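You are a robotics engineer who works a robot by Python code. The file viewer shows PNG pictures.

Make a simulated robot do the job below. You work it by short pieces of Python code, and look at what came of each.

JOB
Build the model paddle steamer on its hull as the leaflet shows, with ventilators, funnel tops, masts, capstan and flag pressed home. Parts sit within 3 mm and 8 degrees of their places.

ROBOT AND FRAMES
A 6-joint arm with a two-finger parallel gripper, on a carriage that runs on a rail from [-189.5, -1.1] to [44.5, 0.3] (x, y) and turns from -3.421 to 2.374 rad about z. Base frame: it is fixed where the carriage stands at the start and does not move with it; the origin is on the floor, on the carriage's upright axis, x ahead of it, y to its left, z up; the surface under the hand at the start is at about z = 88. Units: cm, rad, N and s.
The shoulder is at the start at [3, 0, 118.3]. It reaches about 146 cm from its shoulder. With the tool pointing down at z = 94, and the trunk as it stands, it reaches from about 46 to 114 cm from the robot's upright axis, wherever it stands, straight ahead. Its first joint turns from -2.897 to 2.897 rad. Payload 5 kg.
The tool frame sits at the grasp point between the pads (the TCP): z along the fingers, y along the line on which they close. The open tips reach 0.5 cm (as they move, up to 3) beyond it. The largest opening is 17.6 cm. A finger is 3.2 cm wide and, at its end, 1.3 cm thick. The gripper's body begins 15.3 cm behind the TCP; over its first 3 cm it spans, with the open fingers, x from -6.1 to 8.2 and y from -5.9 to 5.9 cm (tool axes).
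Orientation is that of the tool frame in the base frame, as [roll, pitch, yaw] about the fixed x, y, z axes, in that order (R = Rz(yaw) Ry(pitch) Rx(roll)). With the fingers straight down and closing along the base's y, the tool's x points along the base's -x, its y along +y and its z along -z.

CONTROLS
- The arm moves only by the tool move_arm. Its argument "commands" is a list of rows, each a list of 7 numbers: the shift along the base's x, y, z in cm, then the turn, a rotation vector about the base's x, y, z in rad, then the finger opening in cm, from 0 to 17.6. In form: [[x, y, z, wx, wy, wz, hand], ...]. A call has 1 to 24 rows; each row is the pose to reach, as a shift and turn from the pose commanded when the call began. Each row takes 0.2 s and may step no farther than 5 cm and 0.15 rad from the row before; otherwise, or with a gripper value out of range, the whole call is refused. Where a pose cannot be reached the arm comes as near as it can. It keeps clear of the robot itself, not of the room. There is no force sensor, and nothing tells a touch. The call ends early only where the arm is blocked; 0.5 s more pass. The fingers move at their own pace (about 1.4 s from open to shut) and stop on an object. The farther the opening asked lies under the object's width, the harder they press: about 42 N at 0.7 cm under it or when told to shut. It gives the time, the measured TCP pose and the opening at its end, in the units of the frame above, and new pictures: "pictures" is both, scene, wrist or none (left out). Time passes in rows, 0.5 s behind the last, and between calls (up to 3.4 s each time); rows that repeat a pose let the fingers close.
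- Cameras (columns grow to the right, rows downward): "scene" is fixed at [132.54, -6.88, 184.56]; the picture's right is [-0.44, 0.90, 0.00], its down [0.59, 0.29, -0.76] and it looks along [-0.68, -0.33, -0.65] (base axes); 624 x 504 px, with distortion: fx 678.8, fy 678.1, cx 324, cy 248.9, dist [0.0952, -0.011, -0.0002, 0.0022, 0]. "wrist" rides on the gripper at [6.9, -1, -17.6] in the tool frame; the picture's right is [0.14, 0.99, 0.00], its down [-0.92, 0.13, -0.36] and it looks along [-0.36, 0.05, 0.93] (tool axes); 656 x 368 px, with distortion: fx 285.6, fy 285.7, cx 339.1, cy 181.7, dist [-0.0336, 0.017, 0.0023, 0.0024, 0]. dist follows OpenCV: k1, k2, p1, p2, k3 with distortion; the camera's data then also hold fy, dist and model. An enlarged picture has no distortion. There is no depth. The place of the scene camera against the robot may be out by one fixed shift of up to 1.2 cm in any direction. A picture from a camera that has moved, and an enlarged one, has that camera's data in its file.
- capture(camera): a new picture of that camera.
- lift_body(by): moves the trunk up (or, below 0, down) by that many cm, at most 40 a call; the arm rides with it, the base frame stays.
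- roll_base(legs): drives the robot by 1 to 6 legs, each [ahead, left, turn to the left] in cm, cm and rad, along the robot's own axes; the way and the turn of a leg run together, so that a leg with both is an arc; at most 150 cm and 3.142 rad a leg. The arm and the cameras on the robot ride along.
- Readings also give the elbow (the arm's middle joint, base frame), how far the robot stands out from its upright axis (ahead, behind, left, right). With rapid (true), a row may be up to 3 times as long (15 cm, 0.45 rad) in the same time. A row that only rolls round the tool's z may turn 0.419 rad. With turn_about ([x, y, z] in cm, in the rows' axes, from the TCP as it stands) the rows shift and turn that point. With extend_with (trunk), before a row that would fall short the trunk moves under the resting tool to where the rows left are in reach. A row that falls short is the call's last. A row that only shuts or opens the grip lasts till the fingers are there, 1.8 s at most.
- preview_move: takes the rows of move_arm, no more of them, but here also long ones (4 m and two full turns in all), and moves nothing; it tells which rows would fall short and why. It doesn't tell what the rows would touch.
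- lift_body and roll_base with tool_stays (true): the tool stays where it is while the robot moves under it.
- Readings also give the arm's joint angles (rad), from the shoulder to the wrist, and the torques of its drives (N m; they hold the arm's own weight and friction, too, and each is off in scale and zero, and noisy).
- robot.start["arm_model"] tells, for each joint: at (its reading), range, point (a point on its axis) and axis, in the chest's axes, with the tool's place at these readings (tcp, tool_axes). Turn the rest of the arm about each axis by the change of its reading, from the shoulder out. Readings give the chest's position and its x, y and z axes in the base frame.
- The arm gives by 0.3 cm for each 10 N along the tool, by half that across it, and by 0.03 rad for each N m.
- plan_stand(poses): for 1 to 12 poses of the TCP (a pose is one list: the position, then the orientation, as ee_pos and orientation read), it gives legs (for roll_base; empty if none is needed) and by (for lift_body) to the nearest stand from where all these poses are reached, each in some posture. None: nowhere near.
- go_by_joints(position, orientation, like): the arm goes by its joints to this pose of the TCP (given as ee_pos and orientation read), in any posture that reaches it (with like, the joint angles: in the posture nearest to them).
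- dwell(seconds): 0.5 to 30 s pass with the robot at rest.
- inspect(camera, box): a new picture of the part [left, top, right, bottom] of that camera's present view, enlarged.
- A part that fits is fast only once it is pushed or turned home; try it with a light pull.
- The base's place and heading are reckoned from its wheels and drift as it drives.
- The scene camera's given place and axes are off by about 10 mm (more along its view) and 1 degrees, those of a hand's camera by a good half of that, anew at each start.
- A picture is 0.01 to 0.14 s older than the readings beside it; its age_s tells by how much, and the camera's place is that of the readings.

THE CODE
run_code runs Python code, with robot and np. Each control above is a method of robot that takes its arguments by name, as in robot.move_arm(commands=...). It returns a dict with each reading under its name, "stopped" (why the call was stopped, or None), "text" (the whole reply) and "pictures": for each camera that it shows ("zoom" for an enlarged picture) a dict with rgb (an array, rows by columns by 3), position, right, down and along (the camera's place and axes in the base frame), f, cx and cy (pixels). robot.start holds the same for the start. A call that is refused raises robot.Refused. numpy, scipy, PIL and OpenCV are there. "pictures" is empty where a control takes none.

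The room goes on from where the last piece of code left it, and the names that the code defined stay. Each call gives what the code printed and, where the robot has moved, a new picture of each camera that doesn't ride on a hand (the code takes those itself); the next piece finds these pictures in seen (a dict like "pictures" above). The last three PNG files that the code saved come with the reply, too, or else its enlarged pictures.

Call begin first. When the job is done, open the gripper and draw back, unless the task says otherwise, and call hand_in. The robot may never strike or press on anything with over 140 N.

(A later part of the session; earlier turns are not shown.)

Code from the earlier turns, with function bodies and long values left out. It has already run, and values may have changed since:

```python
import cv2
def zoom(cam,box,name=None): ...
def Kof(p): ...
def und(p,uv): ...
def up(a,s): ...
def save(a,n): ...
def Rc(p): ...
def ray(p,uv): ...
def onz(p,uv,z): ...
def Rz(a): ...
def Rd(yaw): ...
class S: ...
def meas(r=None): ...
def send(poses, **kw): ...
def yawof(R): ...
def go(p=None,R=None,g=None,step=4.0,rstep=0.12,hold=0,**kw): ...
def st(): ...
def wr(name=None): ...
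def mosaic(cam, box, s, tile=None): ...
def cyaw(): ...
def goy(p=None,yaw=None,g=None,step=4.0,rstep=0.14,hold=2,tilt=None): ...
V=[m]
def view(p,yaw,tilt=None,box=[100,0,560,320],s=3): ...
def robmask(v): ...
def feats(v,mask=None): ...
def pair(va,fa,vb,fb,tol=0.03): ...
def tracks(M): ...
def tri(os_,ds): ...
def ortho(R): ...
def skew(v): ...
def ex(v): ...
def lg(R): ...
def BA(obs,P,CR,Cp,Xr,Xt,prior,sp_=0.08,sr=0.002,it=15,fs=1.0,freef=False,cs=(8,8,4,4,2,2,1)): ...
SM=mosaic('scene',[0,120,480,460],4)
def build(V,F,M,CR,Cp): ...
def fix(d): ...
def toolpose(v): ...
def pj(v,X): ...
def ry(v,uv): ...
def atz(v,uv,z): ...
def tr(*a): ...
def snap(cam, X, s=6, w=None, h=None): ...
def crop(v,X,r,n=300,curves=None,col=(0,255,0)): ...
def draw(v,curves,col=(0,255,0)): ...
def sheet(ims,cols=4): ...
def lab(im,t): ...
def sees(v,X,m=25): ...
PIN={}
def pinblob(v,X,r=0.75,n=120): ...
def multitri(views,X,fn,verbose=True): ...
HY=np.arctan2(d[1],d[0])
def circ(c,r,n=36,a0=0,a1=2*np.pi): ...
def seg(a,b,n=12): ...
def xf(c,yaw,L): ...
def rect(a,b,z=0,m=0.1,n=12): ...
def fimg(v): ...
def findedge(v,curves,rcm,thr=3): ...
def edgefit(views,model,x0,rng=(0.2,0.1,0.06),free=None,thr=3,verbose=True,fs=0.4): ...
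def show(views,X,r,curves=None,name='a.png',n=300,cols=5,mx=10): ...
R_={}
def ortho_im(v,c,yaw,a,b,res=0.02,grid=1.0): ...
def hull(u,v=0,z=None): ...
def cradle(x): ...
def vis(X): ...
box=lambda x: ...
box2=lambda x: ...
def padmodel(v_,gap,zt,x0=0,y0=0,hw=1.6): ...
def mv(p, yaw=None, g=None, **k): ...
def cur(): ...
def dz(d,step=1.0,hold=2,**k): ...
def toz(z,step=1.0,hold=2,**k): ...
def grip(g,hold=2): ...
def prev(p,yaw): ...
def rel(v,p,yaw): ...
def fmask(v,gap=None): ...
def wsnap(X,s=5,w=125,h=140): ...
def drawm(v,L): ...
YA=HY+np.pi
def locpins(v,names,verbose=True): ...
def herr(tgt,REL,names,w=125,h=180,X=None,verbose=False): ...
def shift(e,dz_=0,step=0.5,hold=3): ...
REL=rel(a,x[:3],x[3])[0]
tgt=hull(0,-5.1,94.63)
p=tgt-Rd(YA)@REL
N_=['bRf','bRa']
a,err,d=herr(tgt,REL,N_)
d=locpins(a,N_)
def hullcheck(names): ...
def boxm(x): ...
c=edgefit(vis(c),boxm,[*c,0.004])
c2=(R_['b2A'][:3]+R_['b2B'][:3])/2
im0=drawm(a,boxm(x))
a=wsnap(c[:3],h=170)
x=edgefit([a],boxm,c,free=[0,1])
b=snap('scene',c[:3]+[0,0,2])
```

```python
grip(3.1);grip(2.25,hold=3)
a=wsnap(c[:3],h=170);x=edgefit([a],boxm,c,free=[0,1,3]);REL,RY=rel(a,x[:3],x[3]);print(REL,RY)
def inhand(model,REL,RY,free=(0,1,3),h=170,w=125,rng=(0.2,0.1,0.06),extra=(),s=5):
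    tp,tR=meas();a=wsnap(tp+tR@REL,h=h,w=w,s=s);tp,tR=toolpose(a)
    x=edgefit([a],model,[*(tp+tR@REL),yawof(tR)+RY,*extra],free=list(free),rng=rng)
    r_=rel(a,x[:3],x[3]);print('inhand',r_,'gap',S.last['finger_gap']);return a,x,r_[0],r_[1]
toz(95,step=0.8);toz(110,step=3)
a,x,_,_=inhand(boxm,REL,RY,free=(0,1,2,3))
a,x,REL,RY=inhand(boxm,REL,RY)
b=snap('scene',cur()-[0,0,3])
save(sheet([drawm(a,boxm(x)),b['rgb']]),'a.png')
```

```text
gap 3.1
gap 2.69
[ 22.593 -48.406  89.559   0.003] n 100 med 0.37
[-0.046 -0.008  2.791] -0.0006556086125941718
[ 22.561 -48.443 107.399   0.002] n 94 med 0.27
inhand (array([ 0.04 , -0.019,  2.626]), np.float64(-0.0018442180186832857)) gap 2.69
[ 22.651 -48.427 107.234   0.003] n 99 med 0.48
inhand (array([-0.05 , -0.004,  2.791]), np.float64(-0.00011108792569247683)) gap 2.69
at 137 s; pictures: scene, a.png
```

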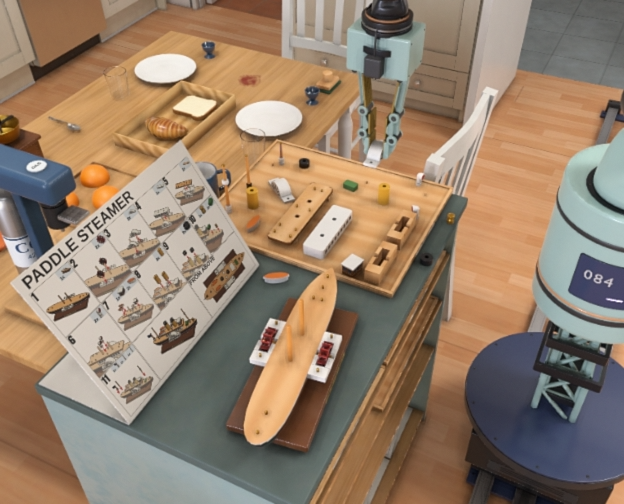

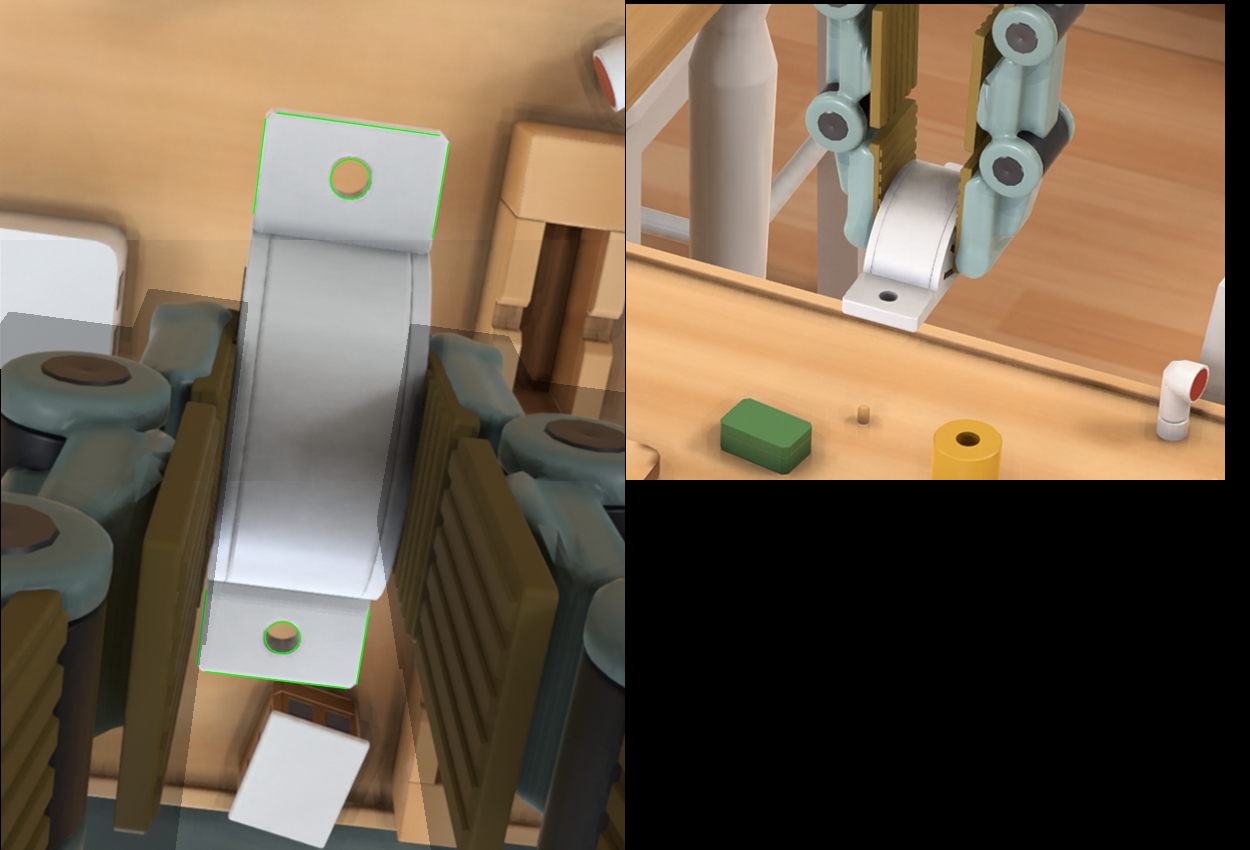

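```python
def boxm2(x):
    L=[circ([s*3.8,0,0],x[6],24) for s in(1,-1)]+[seg([s*x[4],-1.2,0],[s*x[4],1.2,0]) for s in(1,-1)]+[seg([s*3.1,t*x[5],0],[s*4.5,t*x[5],0],8) for s in(1,-1) for t in(1,-1)]
    return xf(x[:3],x[3],L)
edgefit(vis(R_['b1'][:3]),boxm2,[*R_['b1'],4.6,1.35,0.29])
y=edgefit([a],boxm2,[*x,4.6,1.35,0.29],rng=(0.1,0.06,0.04));print(rel(a,y[:3],y[3]))
y2=edgefit([a,b],boxm2,y,rng=(0.1,0.06,0.04));print(rel(a,y2[:3],y2[3]))
save(sheet([crop(a,y[:3]+[s*3.8,0,0],1.7,500,boxm2(y)) for s in(1,-1)]+[crop(b,y[:3]+[3.8,0,0],1.7,500,boxm2(y))]),'a.png')
print(meas()[0]-cur())
```

```text
[ 22.548 -48.461  89.559   0.005   4.6     1.353   0.288] n 1309 med 0.25
[ 22.626 -48.434 107.304   0.002   4.584   1.351   0.31 ] n 104 med 0.19
(array([-0.025, -0.011,  2.721]), np.float64(-0.0013414205900041942))
[ 22.628 -48.433 107.297   0.002   4.584   1.351   0.309] n 159 med 0.29
(array([-0.027, -0.01 ,  2.728]), np.float64(-0.001223278662275451))
[0.112 0.06  0.05 ]
at 137 s; pictures: a.png
```

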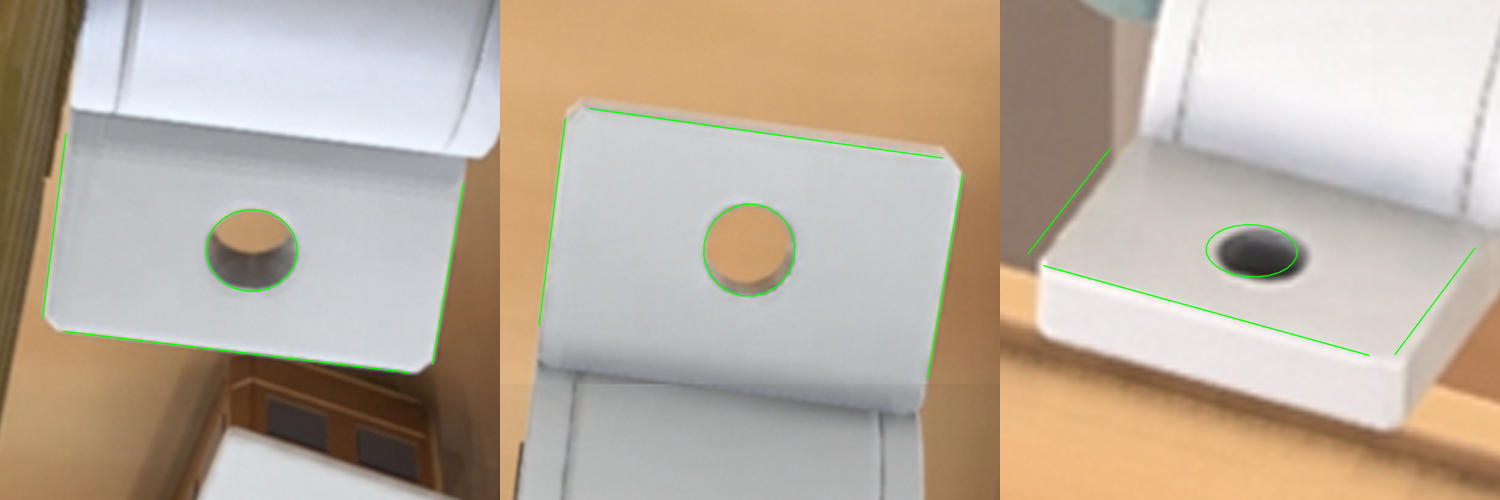

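```python
REL,RY=rel(a,y[:3],y[3]);REL[2]=2.74
def hloc(names,verbose=True):
    ds=[]
    for n in names:
        a=fmask(snap('wrist',PIN[n],6))
        if not sees(a,PIN[n],25): continue
        d=locpins(a,[n],False)
        if np.ndim(d)==0: continue
        ds.append(d)
        if verbose: print('  ',n,d[:2],end='')
    return a,np.mean(ds,0)
def herr2(tgt,REL,names):
    a,d=hloc(names)
    tp,tR=toolpose(a);err=tp+tR@REL-d-tgt
    print(' err',err,'dyaw %.4f'%(yawof(tR)-yawof(S.R)),'z-cmd %.3f'%(meas()[0][2]-cur()[2]),'gap',S.last['finger_gap'],'tq',S.last['joint torques'][1],S.last['joint torques'][3:])
    return err,d
def above(tgt,REL,yaw,zs,g=None):
    p=tgt-Rd(yaw)@REL
    mv([p[0],p[1],cur()[2]],yaw,g)
    toz(p[2]+zs,step=2.5,hold=3)
toz(112,step=3)
tgt=hull(0,5.1,95.23)
above(tgt,REL,YA-RY,3.0)
err,d=herr2(tgt,REL,['bRf','hL','hR'])
shift(err*0.7,-1.8,step=0.6)
err,d=herr2(tgt,REL,['bRf','hL','hR'])
a=wsnap(tgt,h=180);b=snap('scene',tgt+[0,0,1])
save(sheet([a['rgb'],crop(b,tgt+[0,0,1],5.5,800)]),'a.png')
```

```text
bRf [-0.019 -0.117]   hL [ 0.015 -0.129]   hR [ 0.004 -0.129] err [0.039 0.136 2.96 ] dyaw 0.0017 z-cmd -0.080 gap 2.69 tq -70.93 [-16.74, 0.06, 0.61, 0.17]
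   bRf [ 0.016 -0.061]   hL [ 0.033 -0.092]   hR [ 0.025 -0.089] err [ 0.006 -0.076  1.195] dyaw 0.0017 z-cmd -0.010 gap 2.69 tq -73.14 [-14.54, 0.01, 0.52, 0.37]
at 143 s; pictures: scene, a.png
```

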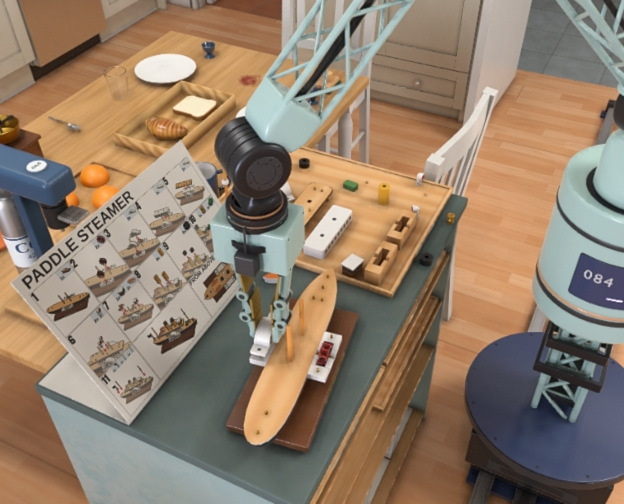

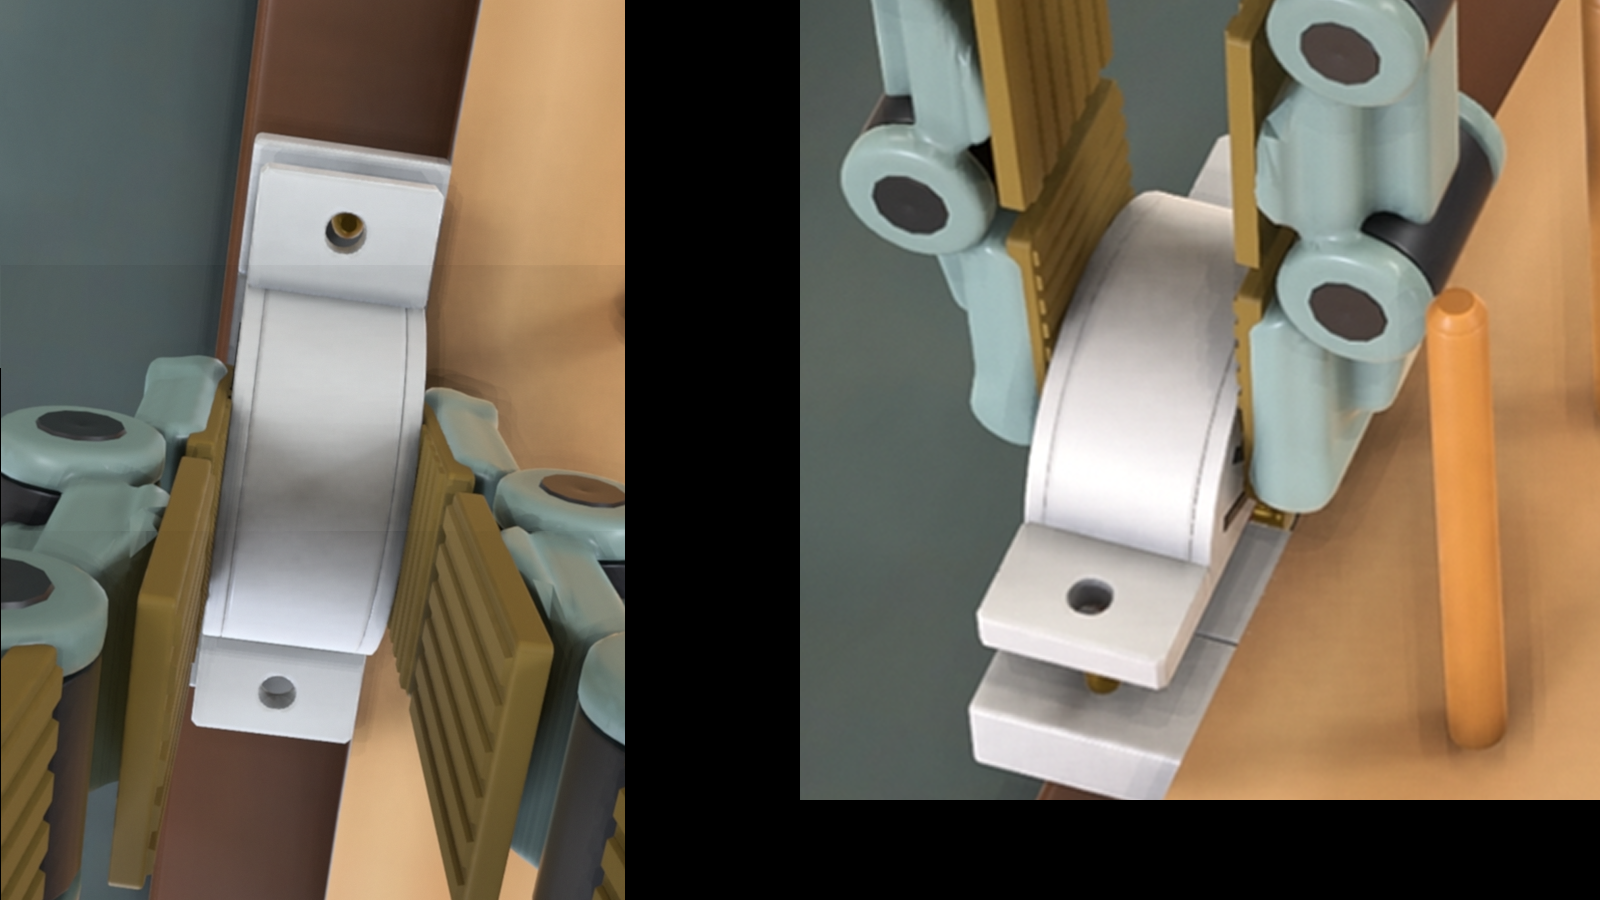

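```python
shift(err*0.6,-0.5,step=0.3)
err,d=herr2(tgt,REL,['bRf','hR'])
shift(err*0.5,-(err[2]-0.02),step=0.25)
err,d=herr2(tgt,REL,['bRf','hR'])
a=wsnap(tgt,h=180);b=snap('scene',tgt+[0,0,1])
save(sheet([a['rgb'],crop(b,tgt+[0,0,1],5.5,800)]),'a.png')
```

```text
bRf [0.03  0.031]   hR [ 0.031 -0.01 ] err [-0.032 -0.009  0.75 ] dyaw 0.0017 z-cmd 0.100 gap 2.69 tq -71.32 [-15.06, 0.28, 0.54, 0.28]
   bRf [0.055 0.076]   hR [0.07 0.05] err [-0.048 -0.004  0.015] dyaw 0.0017 z-cmd 0.090 gap 2.69 tq -70.66 [-14.87, -0.1, 0.51, -0.1]
at 146 s; pictures: scene, a.png
```

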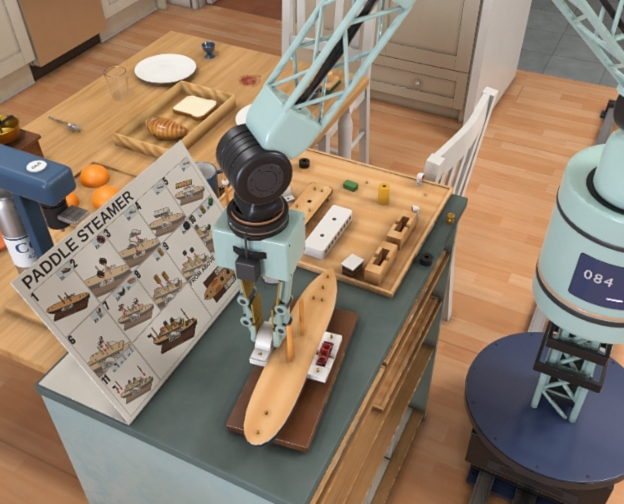

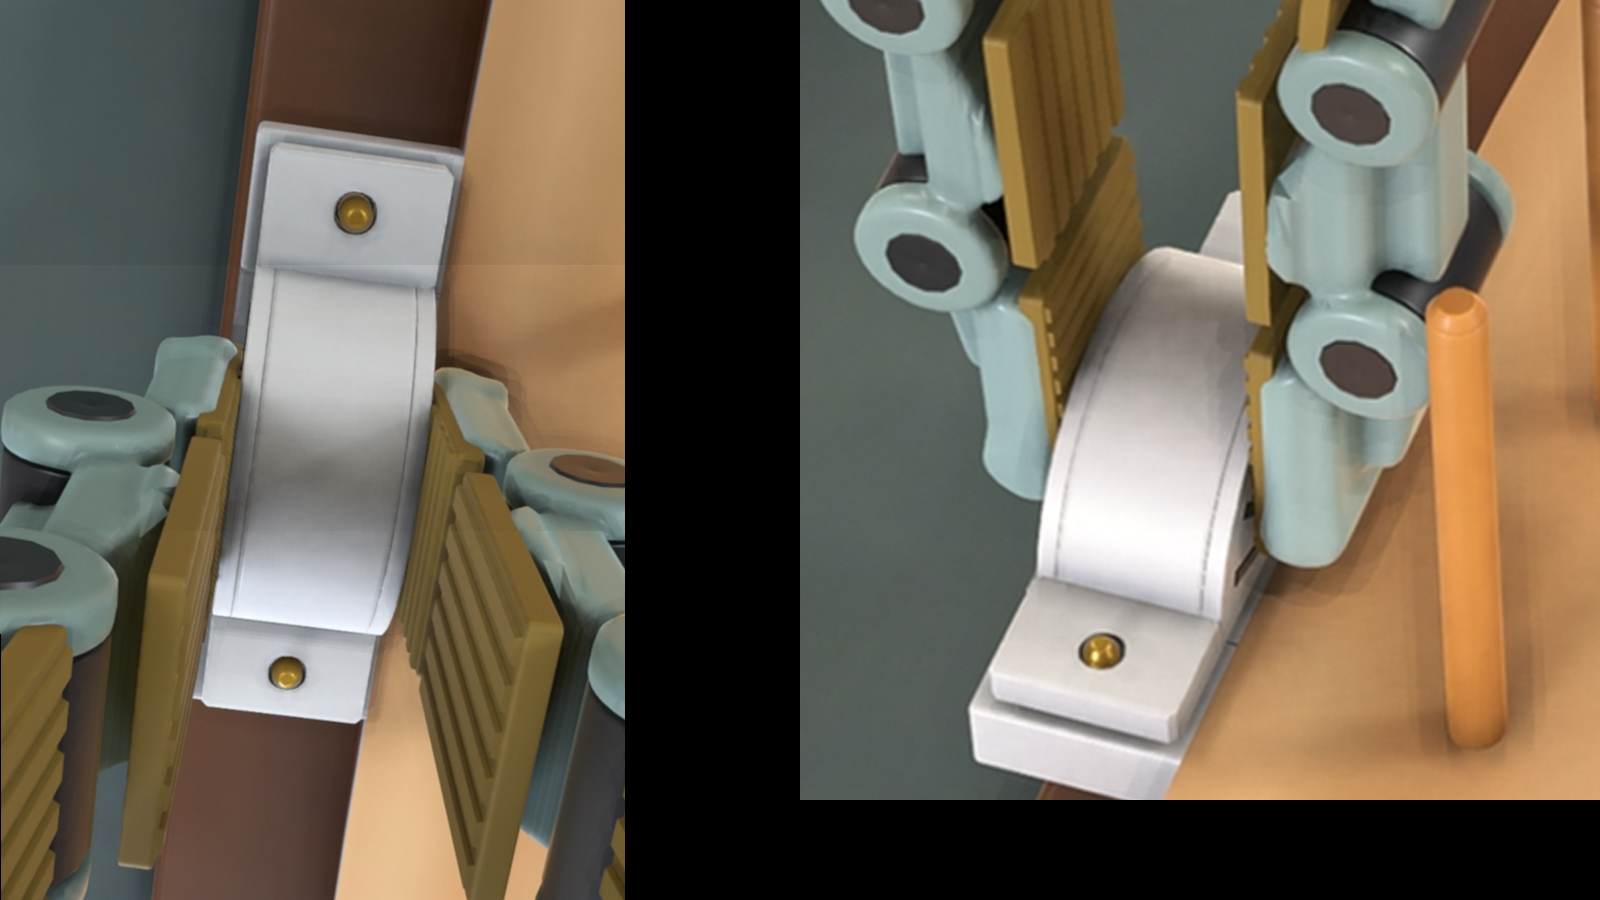

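```python
dz(-0.04);grip(3.5);toz(101,step=1);toz(112,step=3)
b=snap('scene',tgt+[0,0,1]);edgefit([b],boxm,[*tgt,HY],free=[0,1,2,3]);print(tgt)
im0=crop(b,tgt+[0,0,1],5.5,600)
kk=1/0.7
for n,a_,b_ in [('foreT',(1021,871),(626,128)),('aftT',(788,798),(690,100)),('flagT',(509,686),(786,65))]:
    R_[n],e_=tr((V[13],a_),(SM,np.array(b_)*kk));print(n,R_[n],e_)
for n,a_,b_ in [('v1',(911,146),(1172,181)),('v2',(935,465),(1163,268)),('caps',(1127,411),(1261,265))]:
    R_[n],e_=tr((V[17],a_),(SM,np.array(b_)*kk));print(n,R_[n],e_)
save(im0,'a.png')
```

```text
gap 3.52
[ 66.465 -49.688  95.439  -2.99 ] n 109 med 0.27
[ 66.322 -49.749  95.23 ]
foreT [ 33.688 -78.932 101.582] [array([-0. , -0.3]), array([-0.2, -0.2])]
aftT [ 24.7   -78.955  98.632] [array([-0. ,  0.2]), array([0.1, 0.1])]
flagT [ 12.19  -77.297  95.105] [array([ 0. , -0.2]), array([-0.2, -0.1])]
v1 [  5.533 -44.237  89.23 ] [array([ 0.3, -0.1]), array([-0.2,  0. ])]
v2 [ 17.334 -40.712  89.698] [array([ 1.4, -0.3]), array([-1. ,  0.1])]
caps [ 14.021 -33.703  90.118] [array([-0.3,  0.1]), array([ 0.2, -0.1])]
at 151 s; pictures: scene, a.png
```

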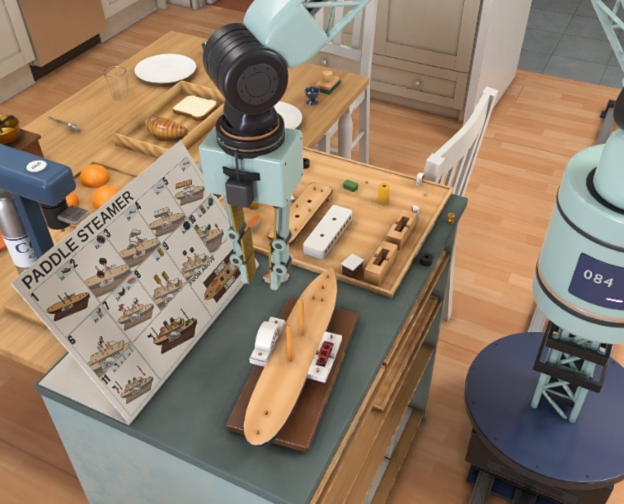

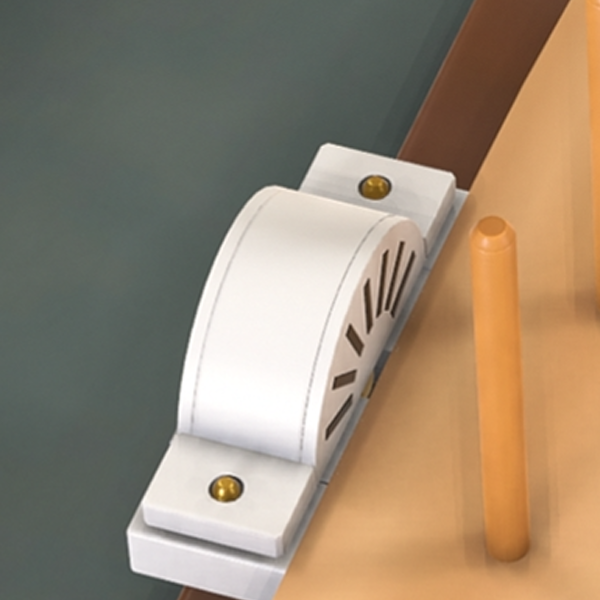

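```python
c=R_['b2'].copy();c[2]=89.56
def boxm(x):
    L=[circ([s*3.8,0,0],0.305,24) for s in(1,-1)]+[seg([s*3.1,t*1.35,0],[s*4.5,t*1.35,0],8) for s in(1,-1) for t in(1,-1)]
    return xf(x[:3],x[3],L)
mv([c[0],c[1],112],c[3],g=3.8);toz(96,step=2.5,hold=2);st()
a=wsnap(c[:3],h=160);x=edgefit([a],boxm,c,free=[0,1,3]);r_=rel(a,x[:3],x[3]);print(r_)
b=snap('scene',c[:3]+[0,0,3],s=4)
save(sheet([drawm(a,boxm(x)),b['rgb']]),'a.png')
```

```text
cmd [ 21.802 -72.146  96.047] yaw 0.935 err [ 0.208  0.036 -0.007] rot [ 0.001 -0.     0.001] gap 3.8 tq [-5.34, -68.96, 2.94, -13.98, 0.17, 0.53, 0.37] q [1.314, 0.682, 0.0, 1.864, -0.002, 0.597, -2.25] chest [0.01, 0.12, 118.29]
[ 21.957 -72.121  89.56    0.935] n 85 med 0.18
(array([ 0.013, -0.04 ,  6.46 ]), np.float64(-0.0008217799425205286))
at 156 s; pictures: scene, a.png
```

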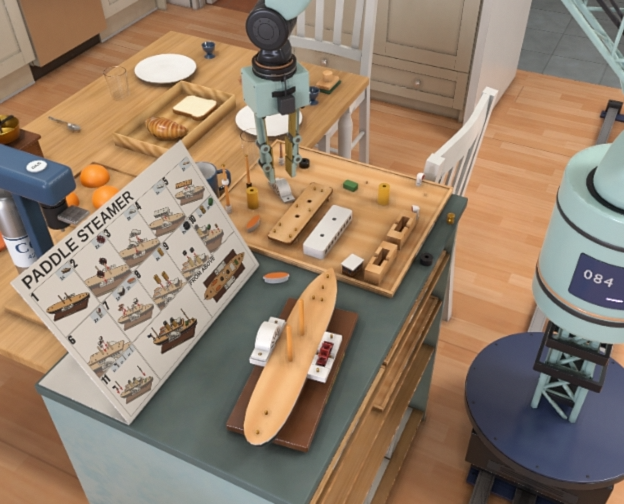

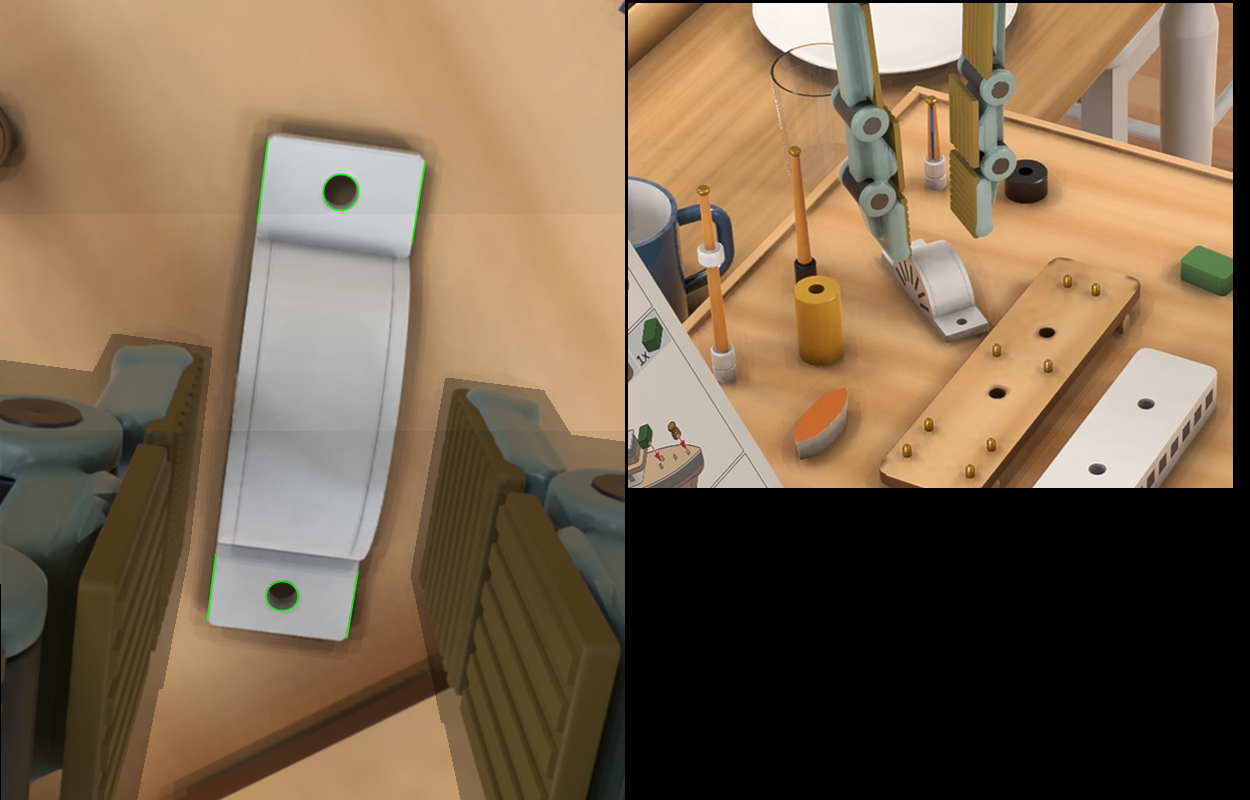

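```python
toz(92.35,hold=2);grip(3.1);grip(2.25,hold=3)
a=wsnap(c[:3],h=170);x=edgefit([a],boxm,c,free=[0,1,3]);REL,RY=rel(a,x[:3],x[3]);print(REL,RY)
toz(95,step=0.8);toz(112,step=3)
a,x,R2,_=inhand(boxm,REL,RY,free=(0,1,2,3))
REL[2]=(REL[2]+R2[2])/2
a,x,REL,RY=inhand(boxm,REL,RY)
tgt=hull(0,-5.1,95.23)
mv([30,-60,112],0.5)
above(tgt,REL,YA-RY,3.0)
err,d=herr2(tgt,REL,['hL','hR'])
shift(err*0.6,-1.8,step=0.6)
err,d=herr2(tgt,REL,['hL','hR'])
a=wsnap(tgt,h=180);b=snap('scene',tgt+[0,0,1])
save(sheet([a['rgb'],crop(b,tgt+[0,0,1],5.5,800)]),'a.png')
```

```text
gap 3.13
gap 2.73
[ 21.892 -72.115  89.56    0.937] n 76 med 0.15
[-0.014 -0.011  2.74 ] -0.0007900226615178418
[ 21.928 -72.029 109.283   0.935] n 78 med 0.31
inhand (array([-0.002, -0.017,  2.712]), np.float64(-0.00029247978461910407)) gap 2.67
[ 21.931 -72.024 109.269   0.935] n 77 med 0.33
inhand (array([-0.008, -0.016,  2.726]), np.float64(-0.0003063422252425063)) gap 2.67
numpy/_core/fromnumeric.py:3860: RuntimeWarning: Mean of empty slice.
  return _methods._mean(a, axis=axis, dtype=dtype,
numpy/_core/_methods.py:144: RuntimeWarning: invalid value encountered in scalar divide
  ret = ret.dtype.type(ret / rcount)
 err [nan nan nan] dyaw -0.0013 z-cmd -0.026 gap 2.75 tq -65.55 [-14.83, -0.04, 0.63, 0.59]
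Traceback (most recent call last):
  File "code39", line 12, in <module>
    shift(err*0.6,-1.8,step=0.6)
    ~~~~~^^^^^^^^^^^^^^^^^^^^^^^
  File "code26", line 8, in shift
    def shift(e,dz_=0,step=0.5,hold=3): return go(S.p+[-e[0],-e[1],dz_],step=step,hold=hold)
                                               ~~^^^^^^^^^^^^^^^^^^^^^^^^^^^^^^^^^^^^^^^^^^^
  File "code7", line 33, in go
    return send(poses,**kw)
  File "code7", line 15, in send
    r=robot.move_arm(commands=rows,**kw)
Refused: NaN is not a number from -150 to 150
at 168 s; pictures: scene, 520_zoom.png, 524_zoom.png, 525_zoom.png
```

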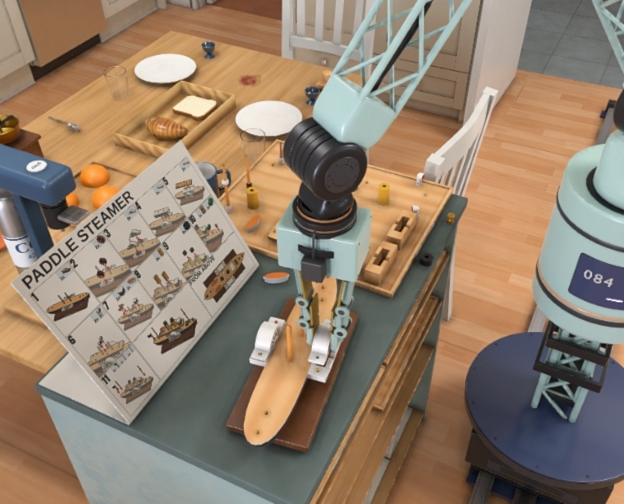

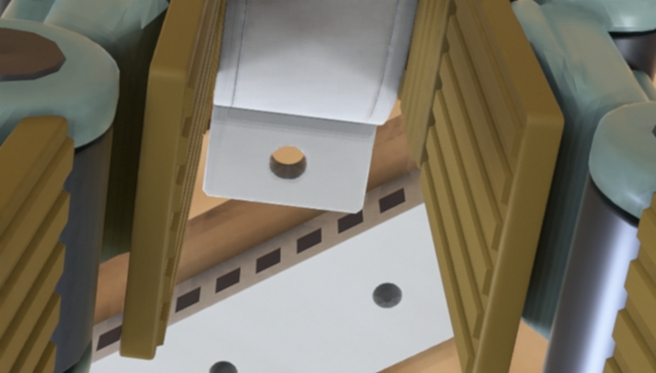

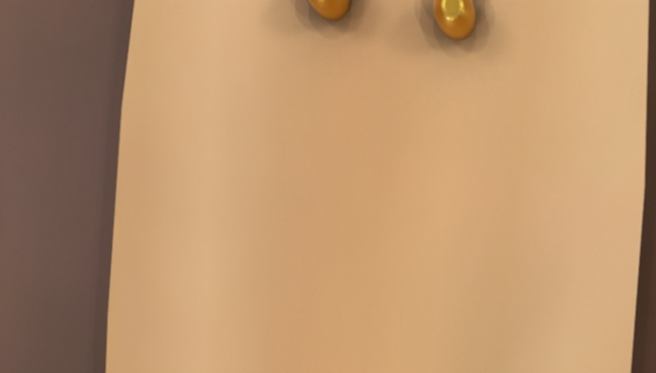

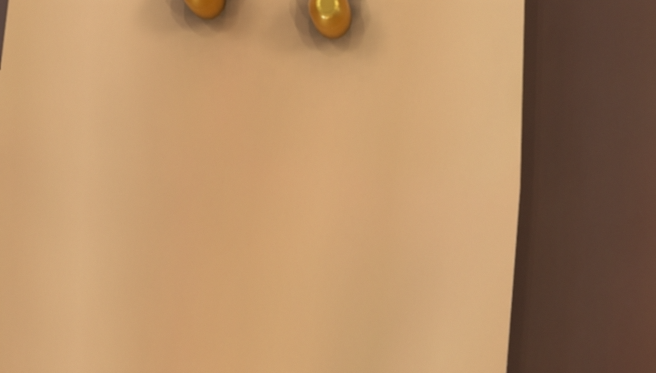

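```python
def brass(v,X,r=0.6,n=160):
    im=crop(v,X,r,n).astype(float);y=cv2.GaussianBlur((im[...,0]-im[...,2])/(im[...,0]+20),(0,0),1.5)
    m=(y>0.33).astype(np.uint8);cs,_=cv2.findContours(m,cv2.RETR_EXTERNAL,cv2.CHAIN_APPROX_NONE)
    h=cv2.convexHull(max(cs,key=cv2.contourArea));mo=cv2.moments(h);c=np.array([mo['m10'],mo['m01']])/mo['m00']
    u=pj(v,X)[0];dist=(np.array(X)-v['o'])@v['R'][:,2];s=n/(2*r/dist*v['f'])
    return u+(c-n/2)/s
def hloc(names,verbose=True):
    ds=[]
    for n in names:
        if n.endswith('*'):
            X=PIN[n[:-1]].copy();X[2]=95.23
            a=fmask(snap('wrist',X,6));d=atz(a,brass(a,X),X[2])[0]-X
        else:
            a=fmask(snap('wrist',PIN[n],6))
            if not sees(a,PIN[n],25): continue
            d=locpins(a,[n],False)
            if np.ndim(d)==0: continue
        ds.append(d)
        if verbose: print('  ',n,d[:2],end='')
    assert ds
    return a,np.mean(ds,0)
err,d=herr2(tgt,REL,['bLf*'])
assert np.abs(err[:2]).max()<0.25
shift(err*0.6,-1.8,step=0.6)
err,d=herr2(tgt,REL,['bLf*'])
a=wsnap(tgt,h=180);b=snap('scene',tgt+[0,0,1])
save(sheet([a['rgb'],crop(b,tgt+[0,0,1],5.5,800)]),'a.png')
```

```text
bLf* [-0.047  0.093] err [ 0.105 -0.07   2.987] dyaw -0.0013 z-cmd -0.026 gap 2.75 tq -65.55 [-14.83, -0.04, 0.63, 0.59]
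   bLf* [-0.021 -0.008] err [-0.072  0.022  1.267] dyaw -0.0013 z-cmd 0.134 gap 2.75 tq -66.4 [-13.85, -0.05, 0.84, 0.33]
at 170 s; pictures: scene, a.png
```

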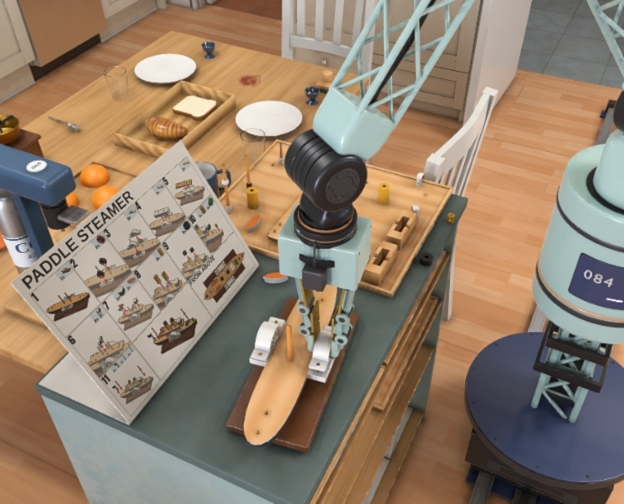

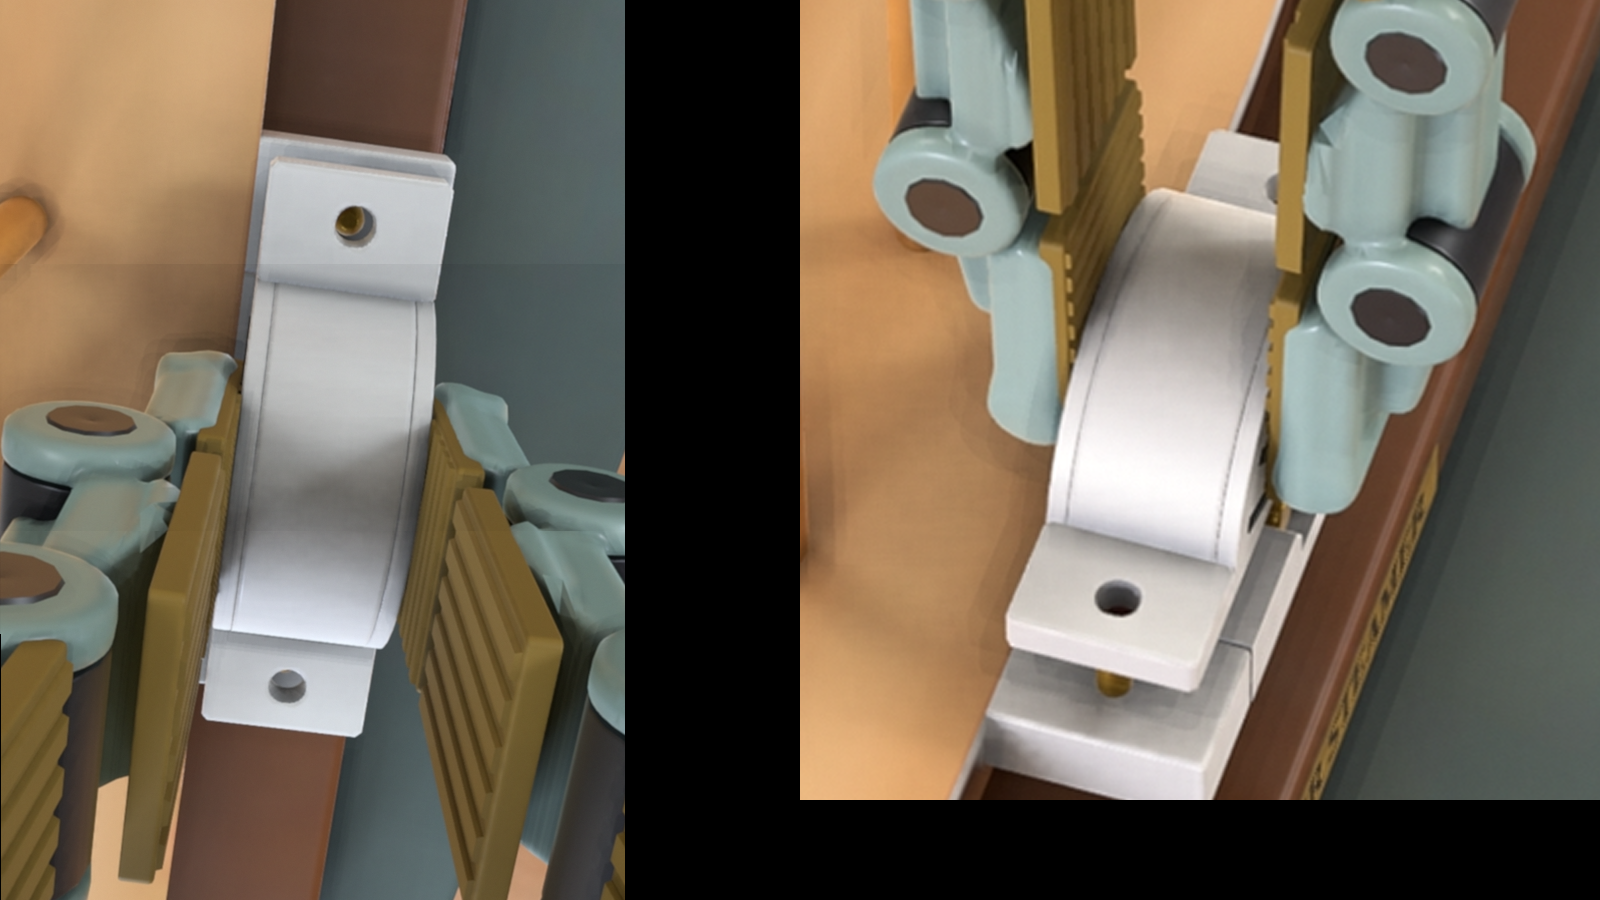

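```python
shift(err*0.6+[0,0.03,0],-0.5,step=0.3)
err,d=herr2(tgt,REL,['bLf*'])
shift(err*0.4,-(err[2]-0.0),step=0.25)
err,d=herr2(tgt,REL,['bLf*'])
a=wsnap(tgt,h=180);b=snap('scene',tgt+[0,0,1])
save(sheet([a['rgb'],crop(b,tgt+[0,0,1],5.5,800)]),'a.png')
```

```text
bLf* [0.006 0.063] err [-0.018 -0.091  0.737] dyaw -0.0013 z-cmd 0.074 gap 2.75 tq -66.68 [-14.15, -0.01, 0.6, 0.19]
   bLf* [0.044 0.083] err [0.013 0.002 0.019] dyaw -0.0013 z-cmd 0.111 gap 2.75 tq -63.04 [-13.08, 0.06, 0.22, 0.32]
at 172 s; pictures: scene, a.png
```

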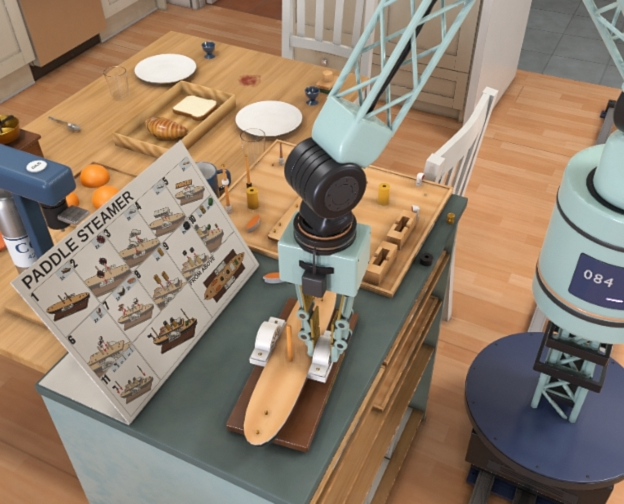

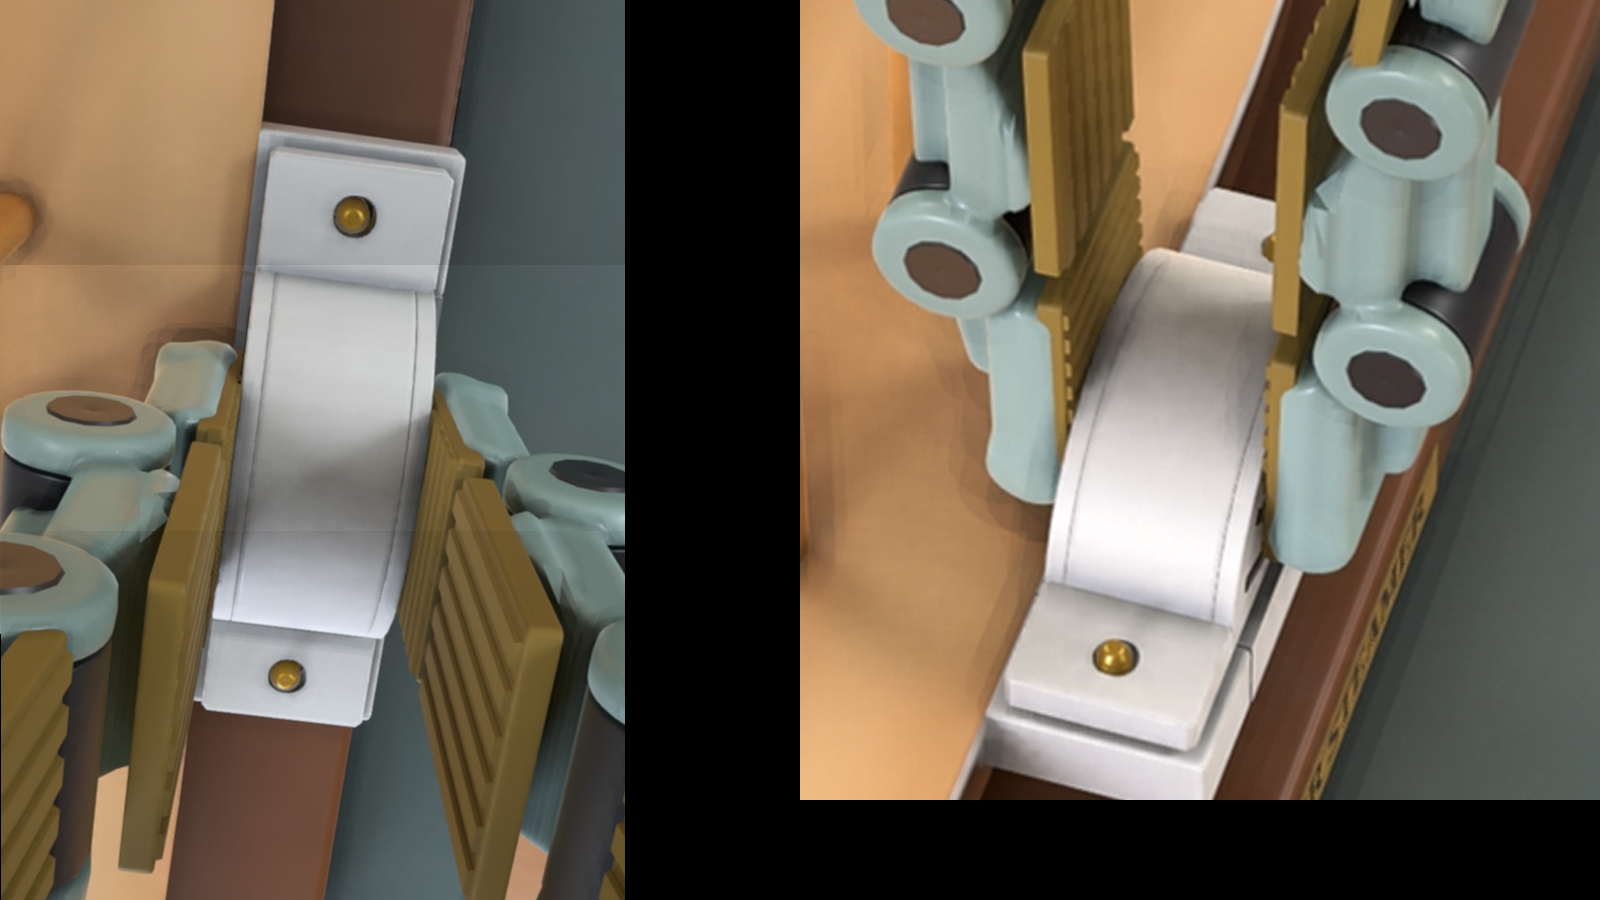

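```python
grip(3.5);toz(101,step=1);toz(112,step=3)
hullcheck(['flag','cap'])
b=snap('scene',hull(0,0,96),s=4);im0=b['rgb']
def cabm(x):
    L=[circ([s*3,0,0],0.455,30) for s in(1,-1)]
    return xf(x[:3],x[3],L)
c=np.r_[(R_['cabA'][:3]+R_['cabB'][:3])/2,0.0043]
mv([c[0],c[1],112],c[3]-np.pi/2,g=16.2);toz(95,step=2.5,hold=3);st()
a=wsnap(c[:3],w=300,h=130,s=4);x=edgefit([a],cabm,c,free=[0,1,3]);r_=rel(a,x[:3],x[3]);print(r_)
b=snap('scene',c[:3]+[0,0,1],s=4)
save(drawm(a,cabm(x)),'a.png');save(sheet([im0,b['rgb']]),'b.png')
```

```text
gap 3.5
flag [ 0.011 -0.005  0.   ]
cap [-0.033 -0.033  0.   ]
cmd [ 31.034 -55.493  95.047] yaw -1.566 err [ 0.046  0.073 -0.007] rot [-0.003  0.001 -0.001] gap 16.19 tq [-4.92, -59.2, 0.96, -10.11, -0.05, 0.53, 0.4] q [1.1, 0.586, 0.0, 2.157, 0.0, 0.396, 0.468] chest [0.01, 0.13, 118.28]
[ 31.025 -55.521  91.358   0.006] n 65 med 0.31
(array([-0.087, -0.055,  3.662]), np.float64(1.5735674447835475))
at 181 s; pictures: scene, a.png, b.png
```

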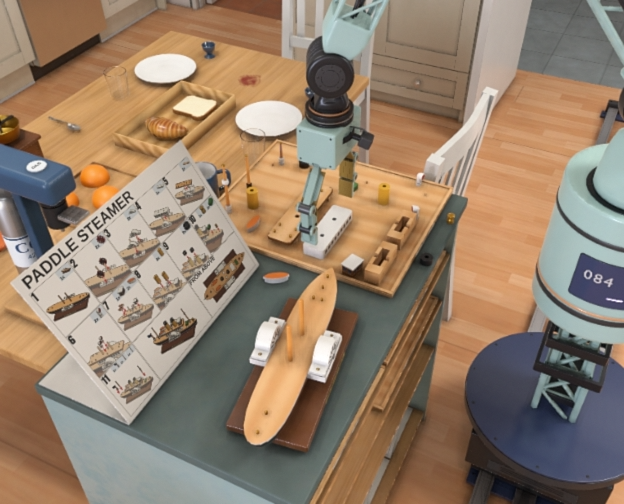

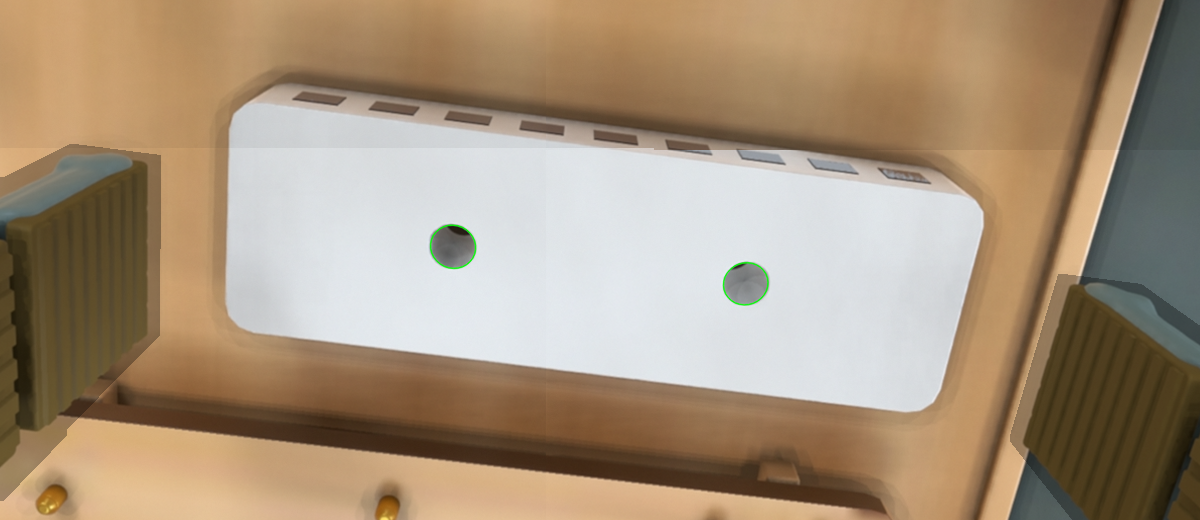

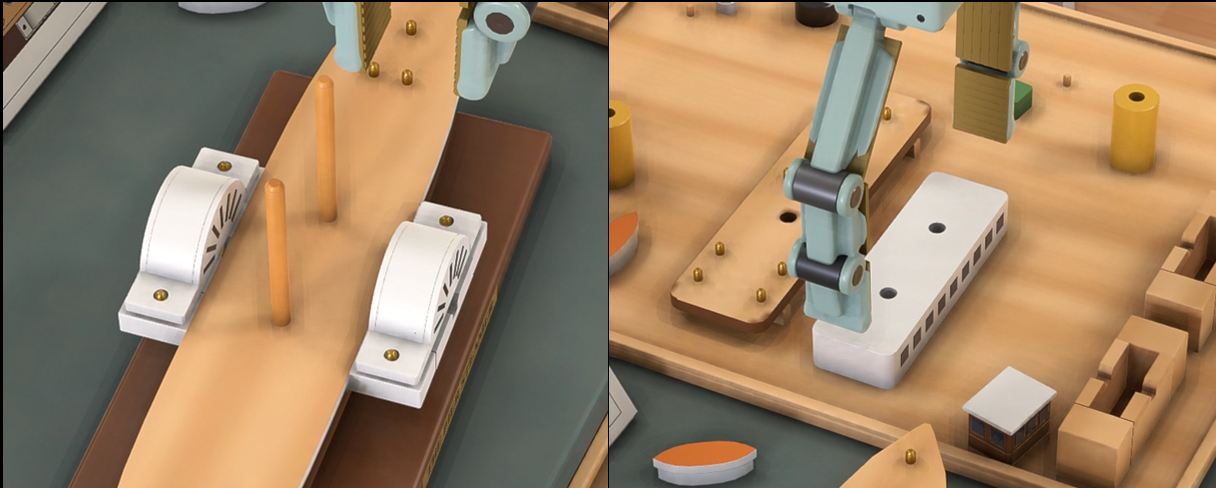

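```python
go(S.p+[0,-0.05,-2],hold=0);toz(90.95,hold=3)
b=snap('scene',c[:3]+[5,0,0],s=6);im0=b['rgb']
grip(15.4);grip(14.5,hold=3);st()
a=wsnap(c[:3],w=200,h=70,s=5);x=edgefit([a],cabm,c,free=[0,1,3]);REL,RY=rel(a,x[:3],x[3]);print(REL,RY)
toz(93,step=0.7);
a,x,R2,_=inhand(cabm,REL,RY,free=(0,1,2,3),w=200,h=70)
b=snap('scene',c[:3]+[0,0,3],s=4)
save(sheet([im0,b['rgb']]),'b.png');save(drawm(a,cabm(x)),'a.png')
```

```text
gap 15.39
gap 15.0
cmd [ 31.034 -55.543  90.997] yaw -1.566 err [0.086 0.083 0.013] rot [-0.003 -0.001 -0.002] gap 15.0 tq [-5.3, -60.9, 2.55, -8.74, 0.33, 0.52, -0.03] q [1.101, 0.648, 0.0, 2.166, -0.002, 0.326, 0.468] chest [0.01, 0.12, 118.28]
[ 31.112 -55.418  91.358   0.005] n 65 med 0.63
[ 0.048  0.011 -0.378] 1.5735426045255236
[ 31.062 -55.367  93.424   0.006] n 66 med 0.52
inhand (array([ 0.086, -0.009, -0.469]), np.float64(1.5726417990500368)) gap 15.0
at 187 s; pictures: scene, b.png, a.png
```

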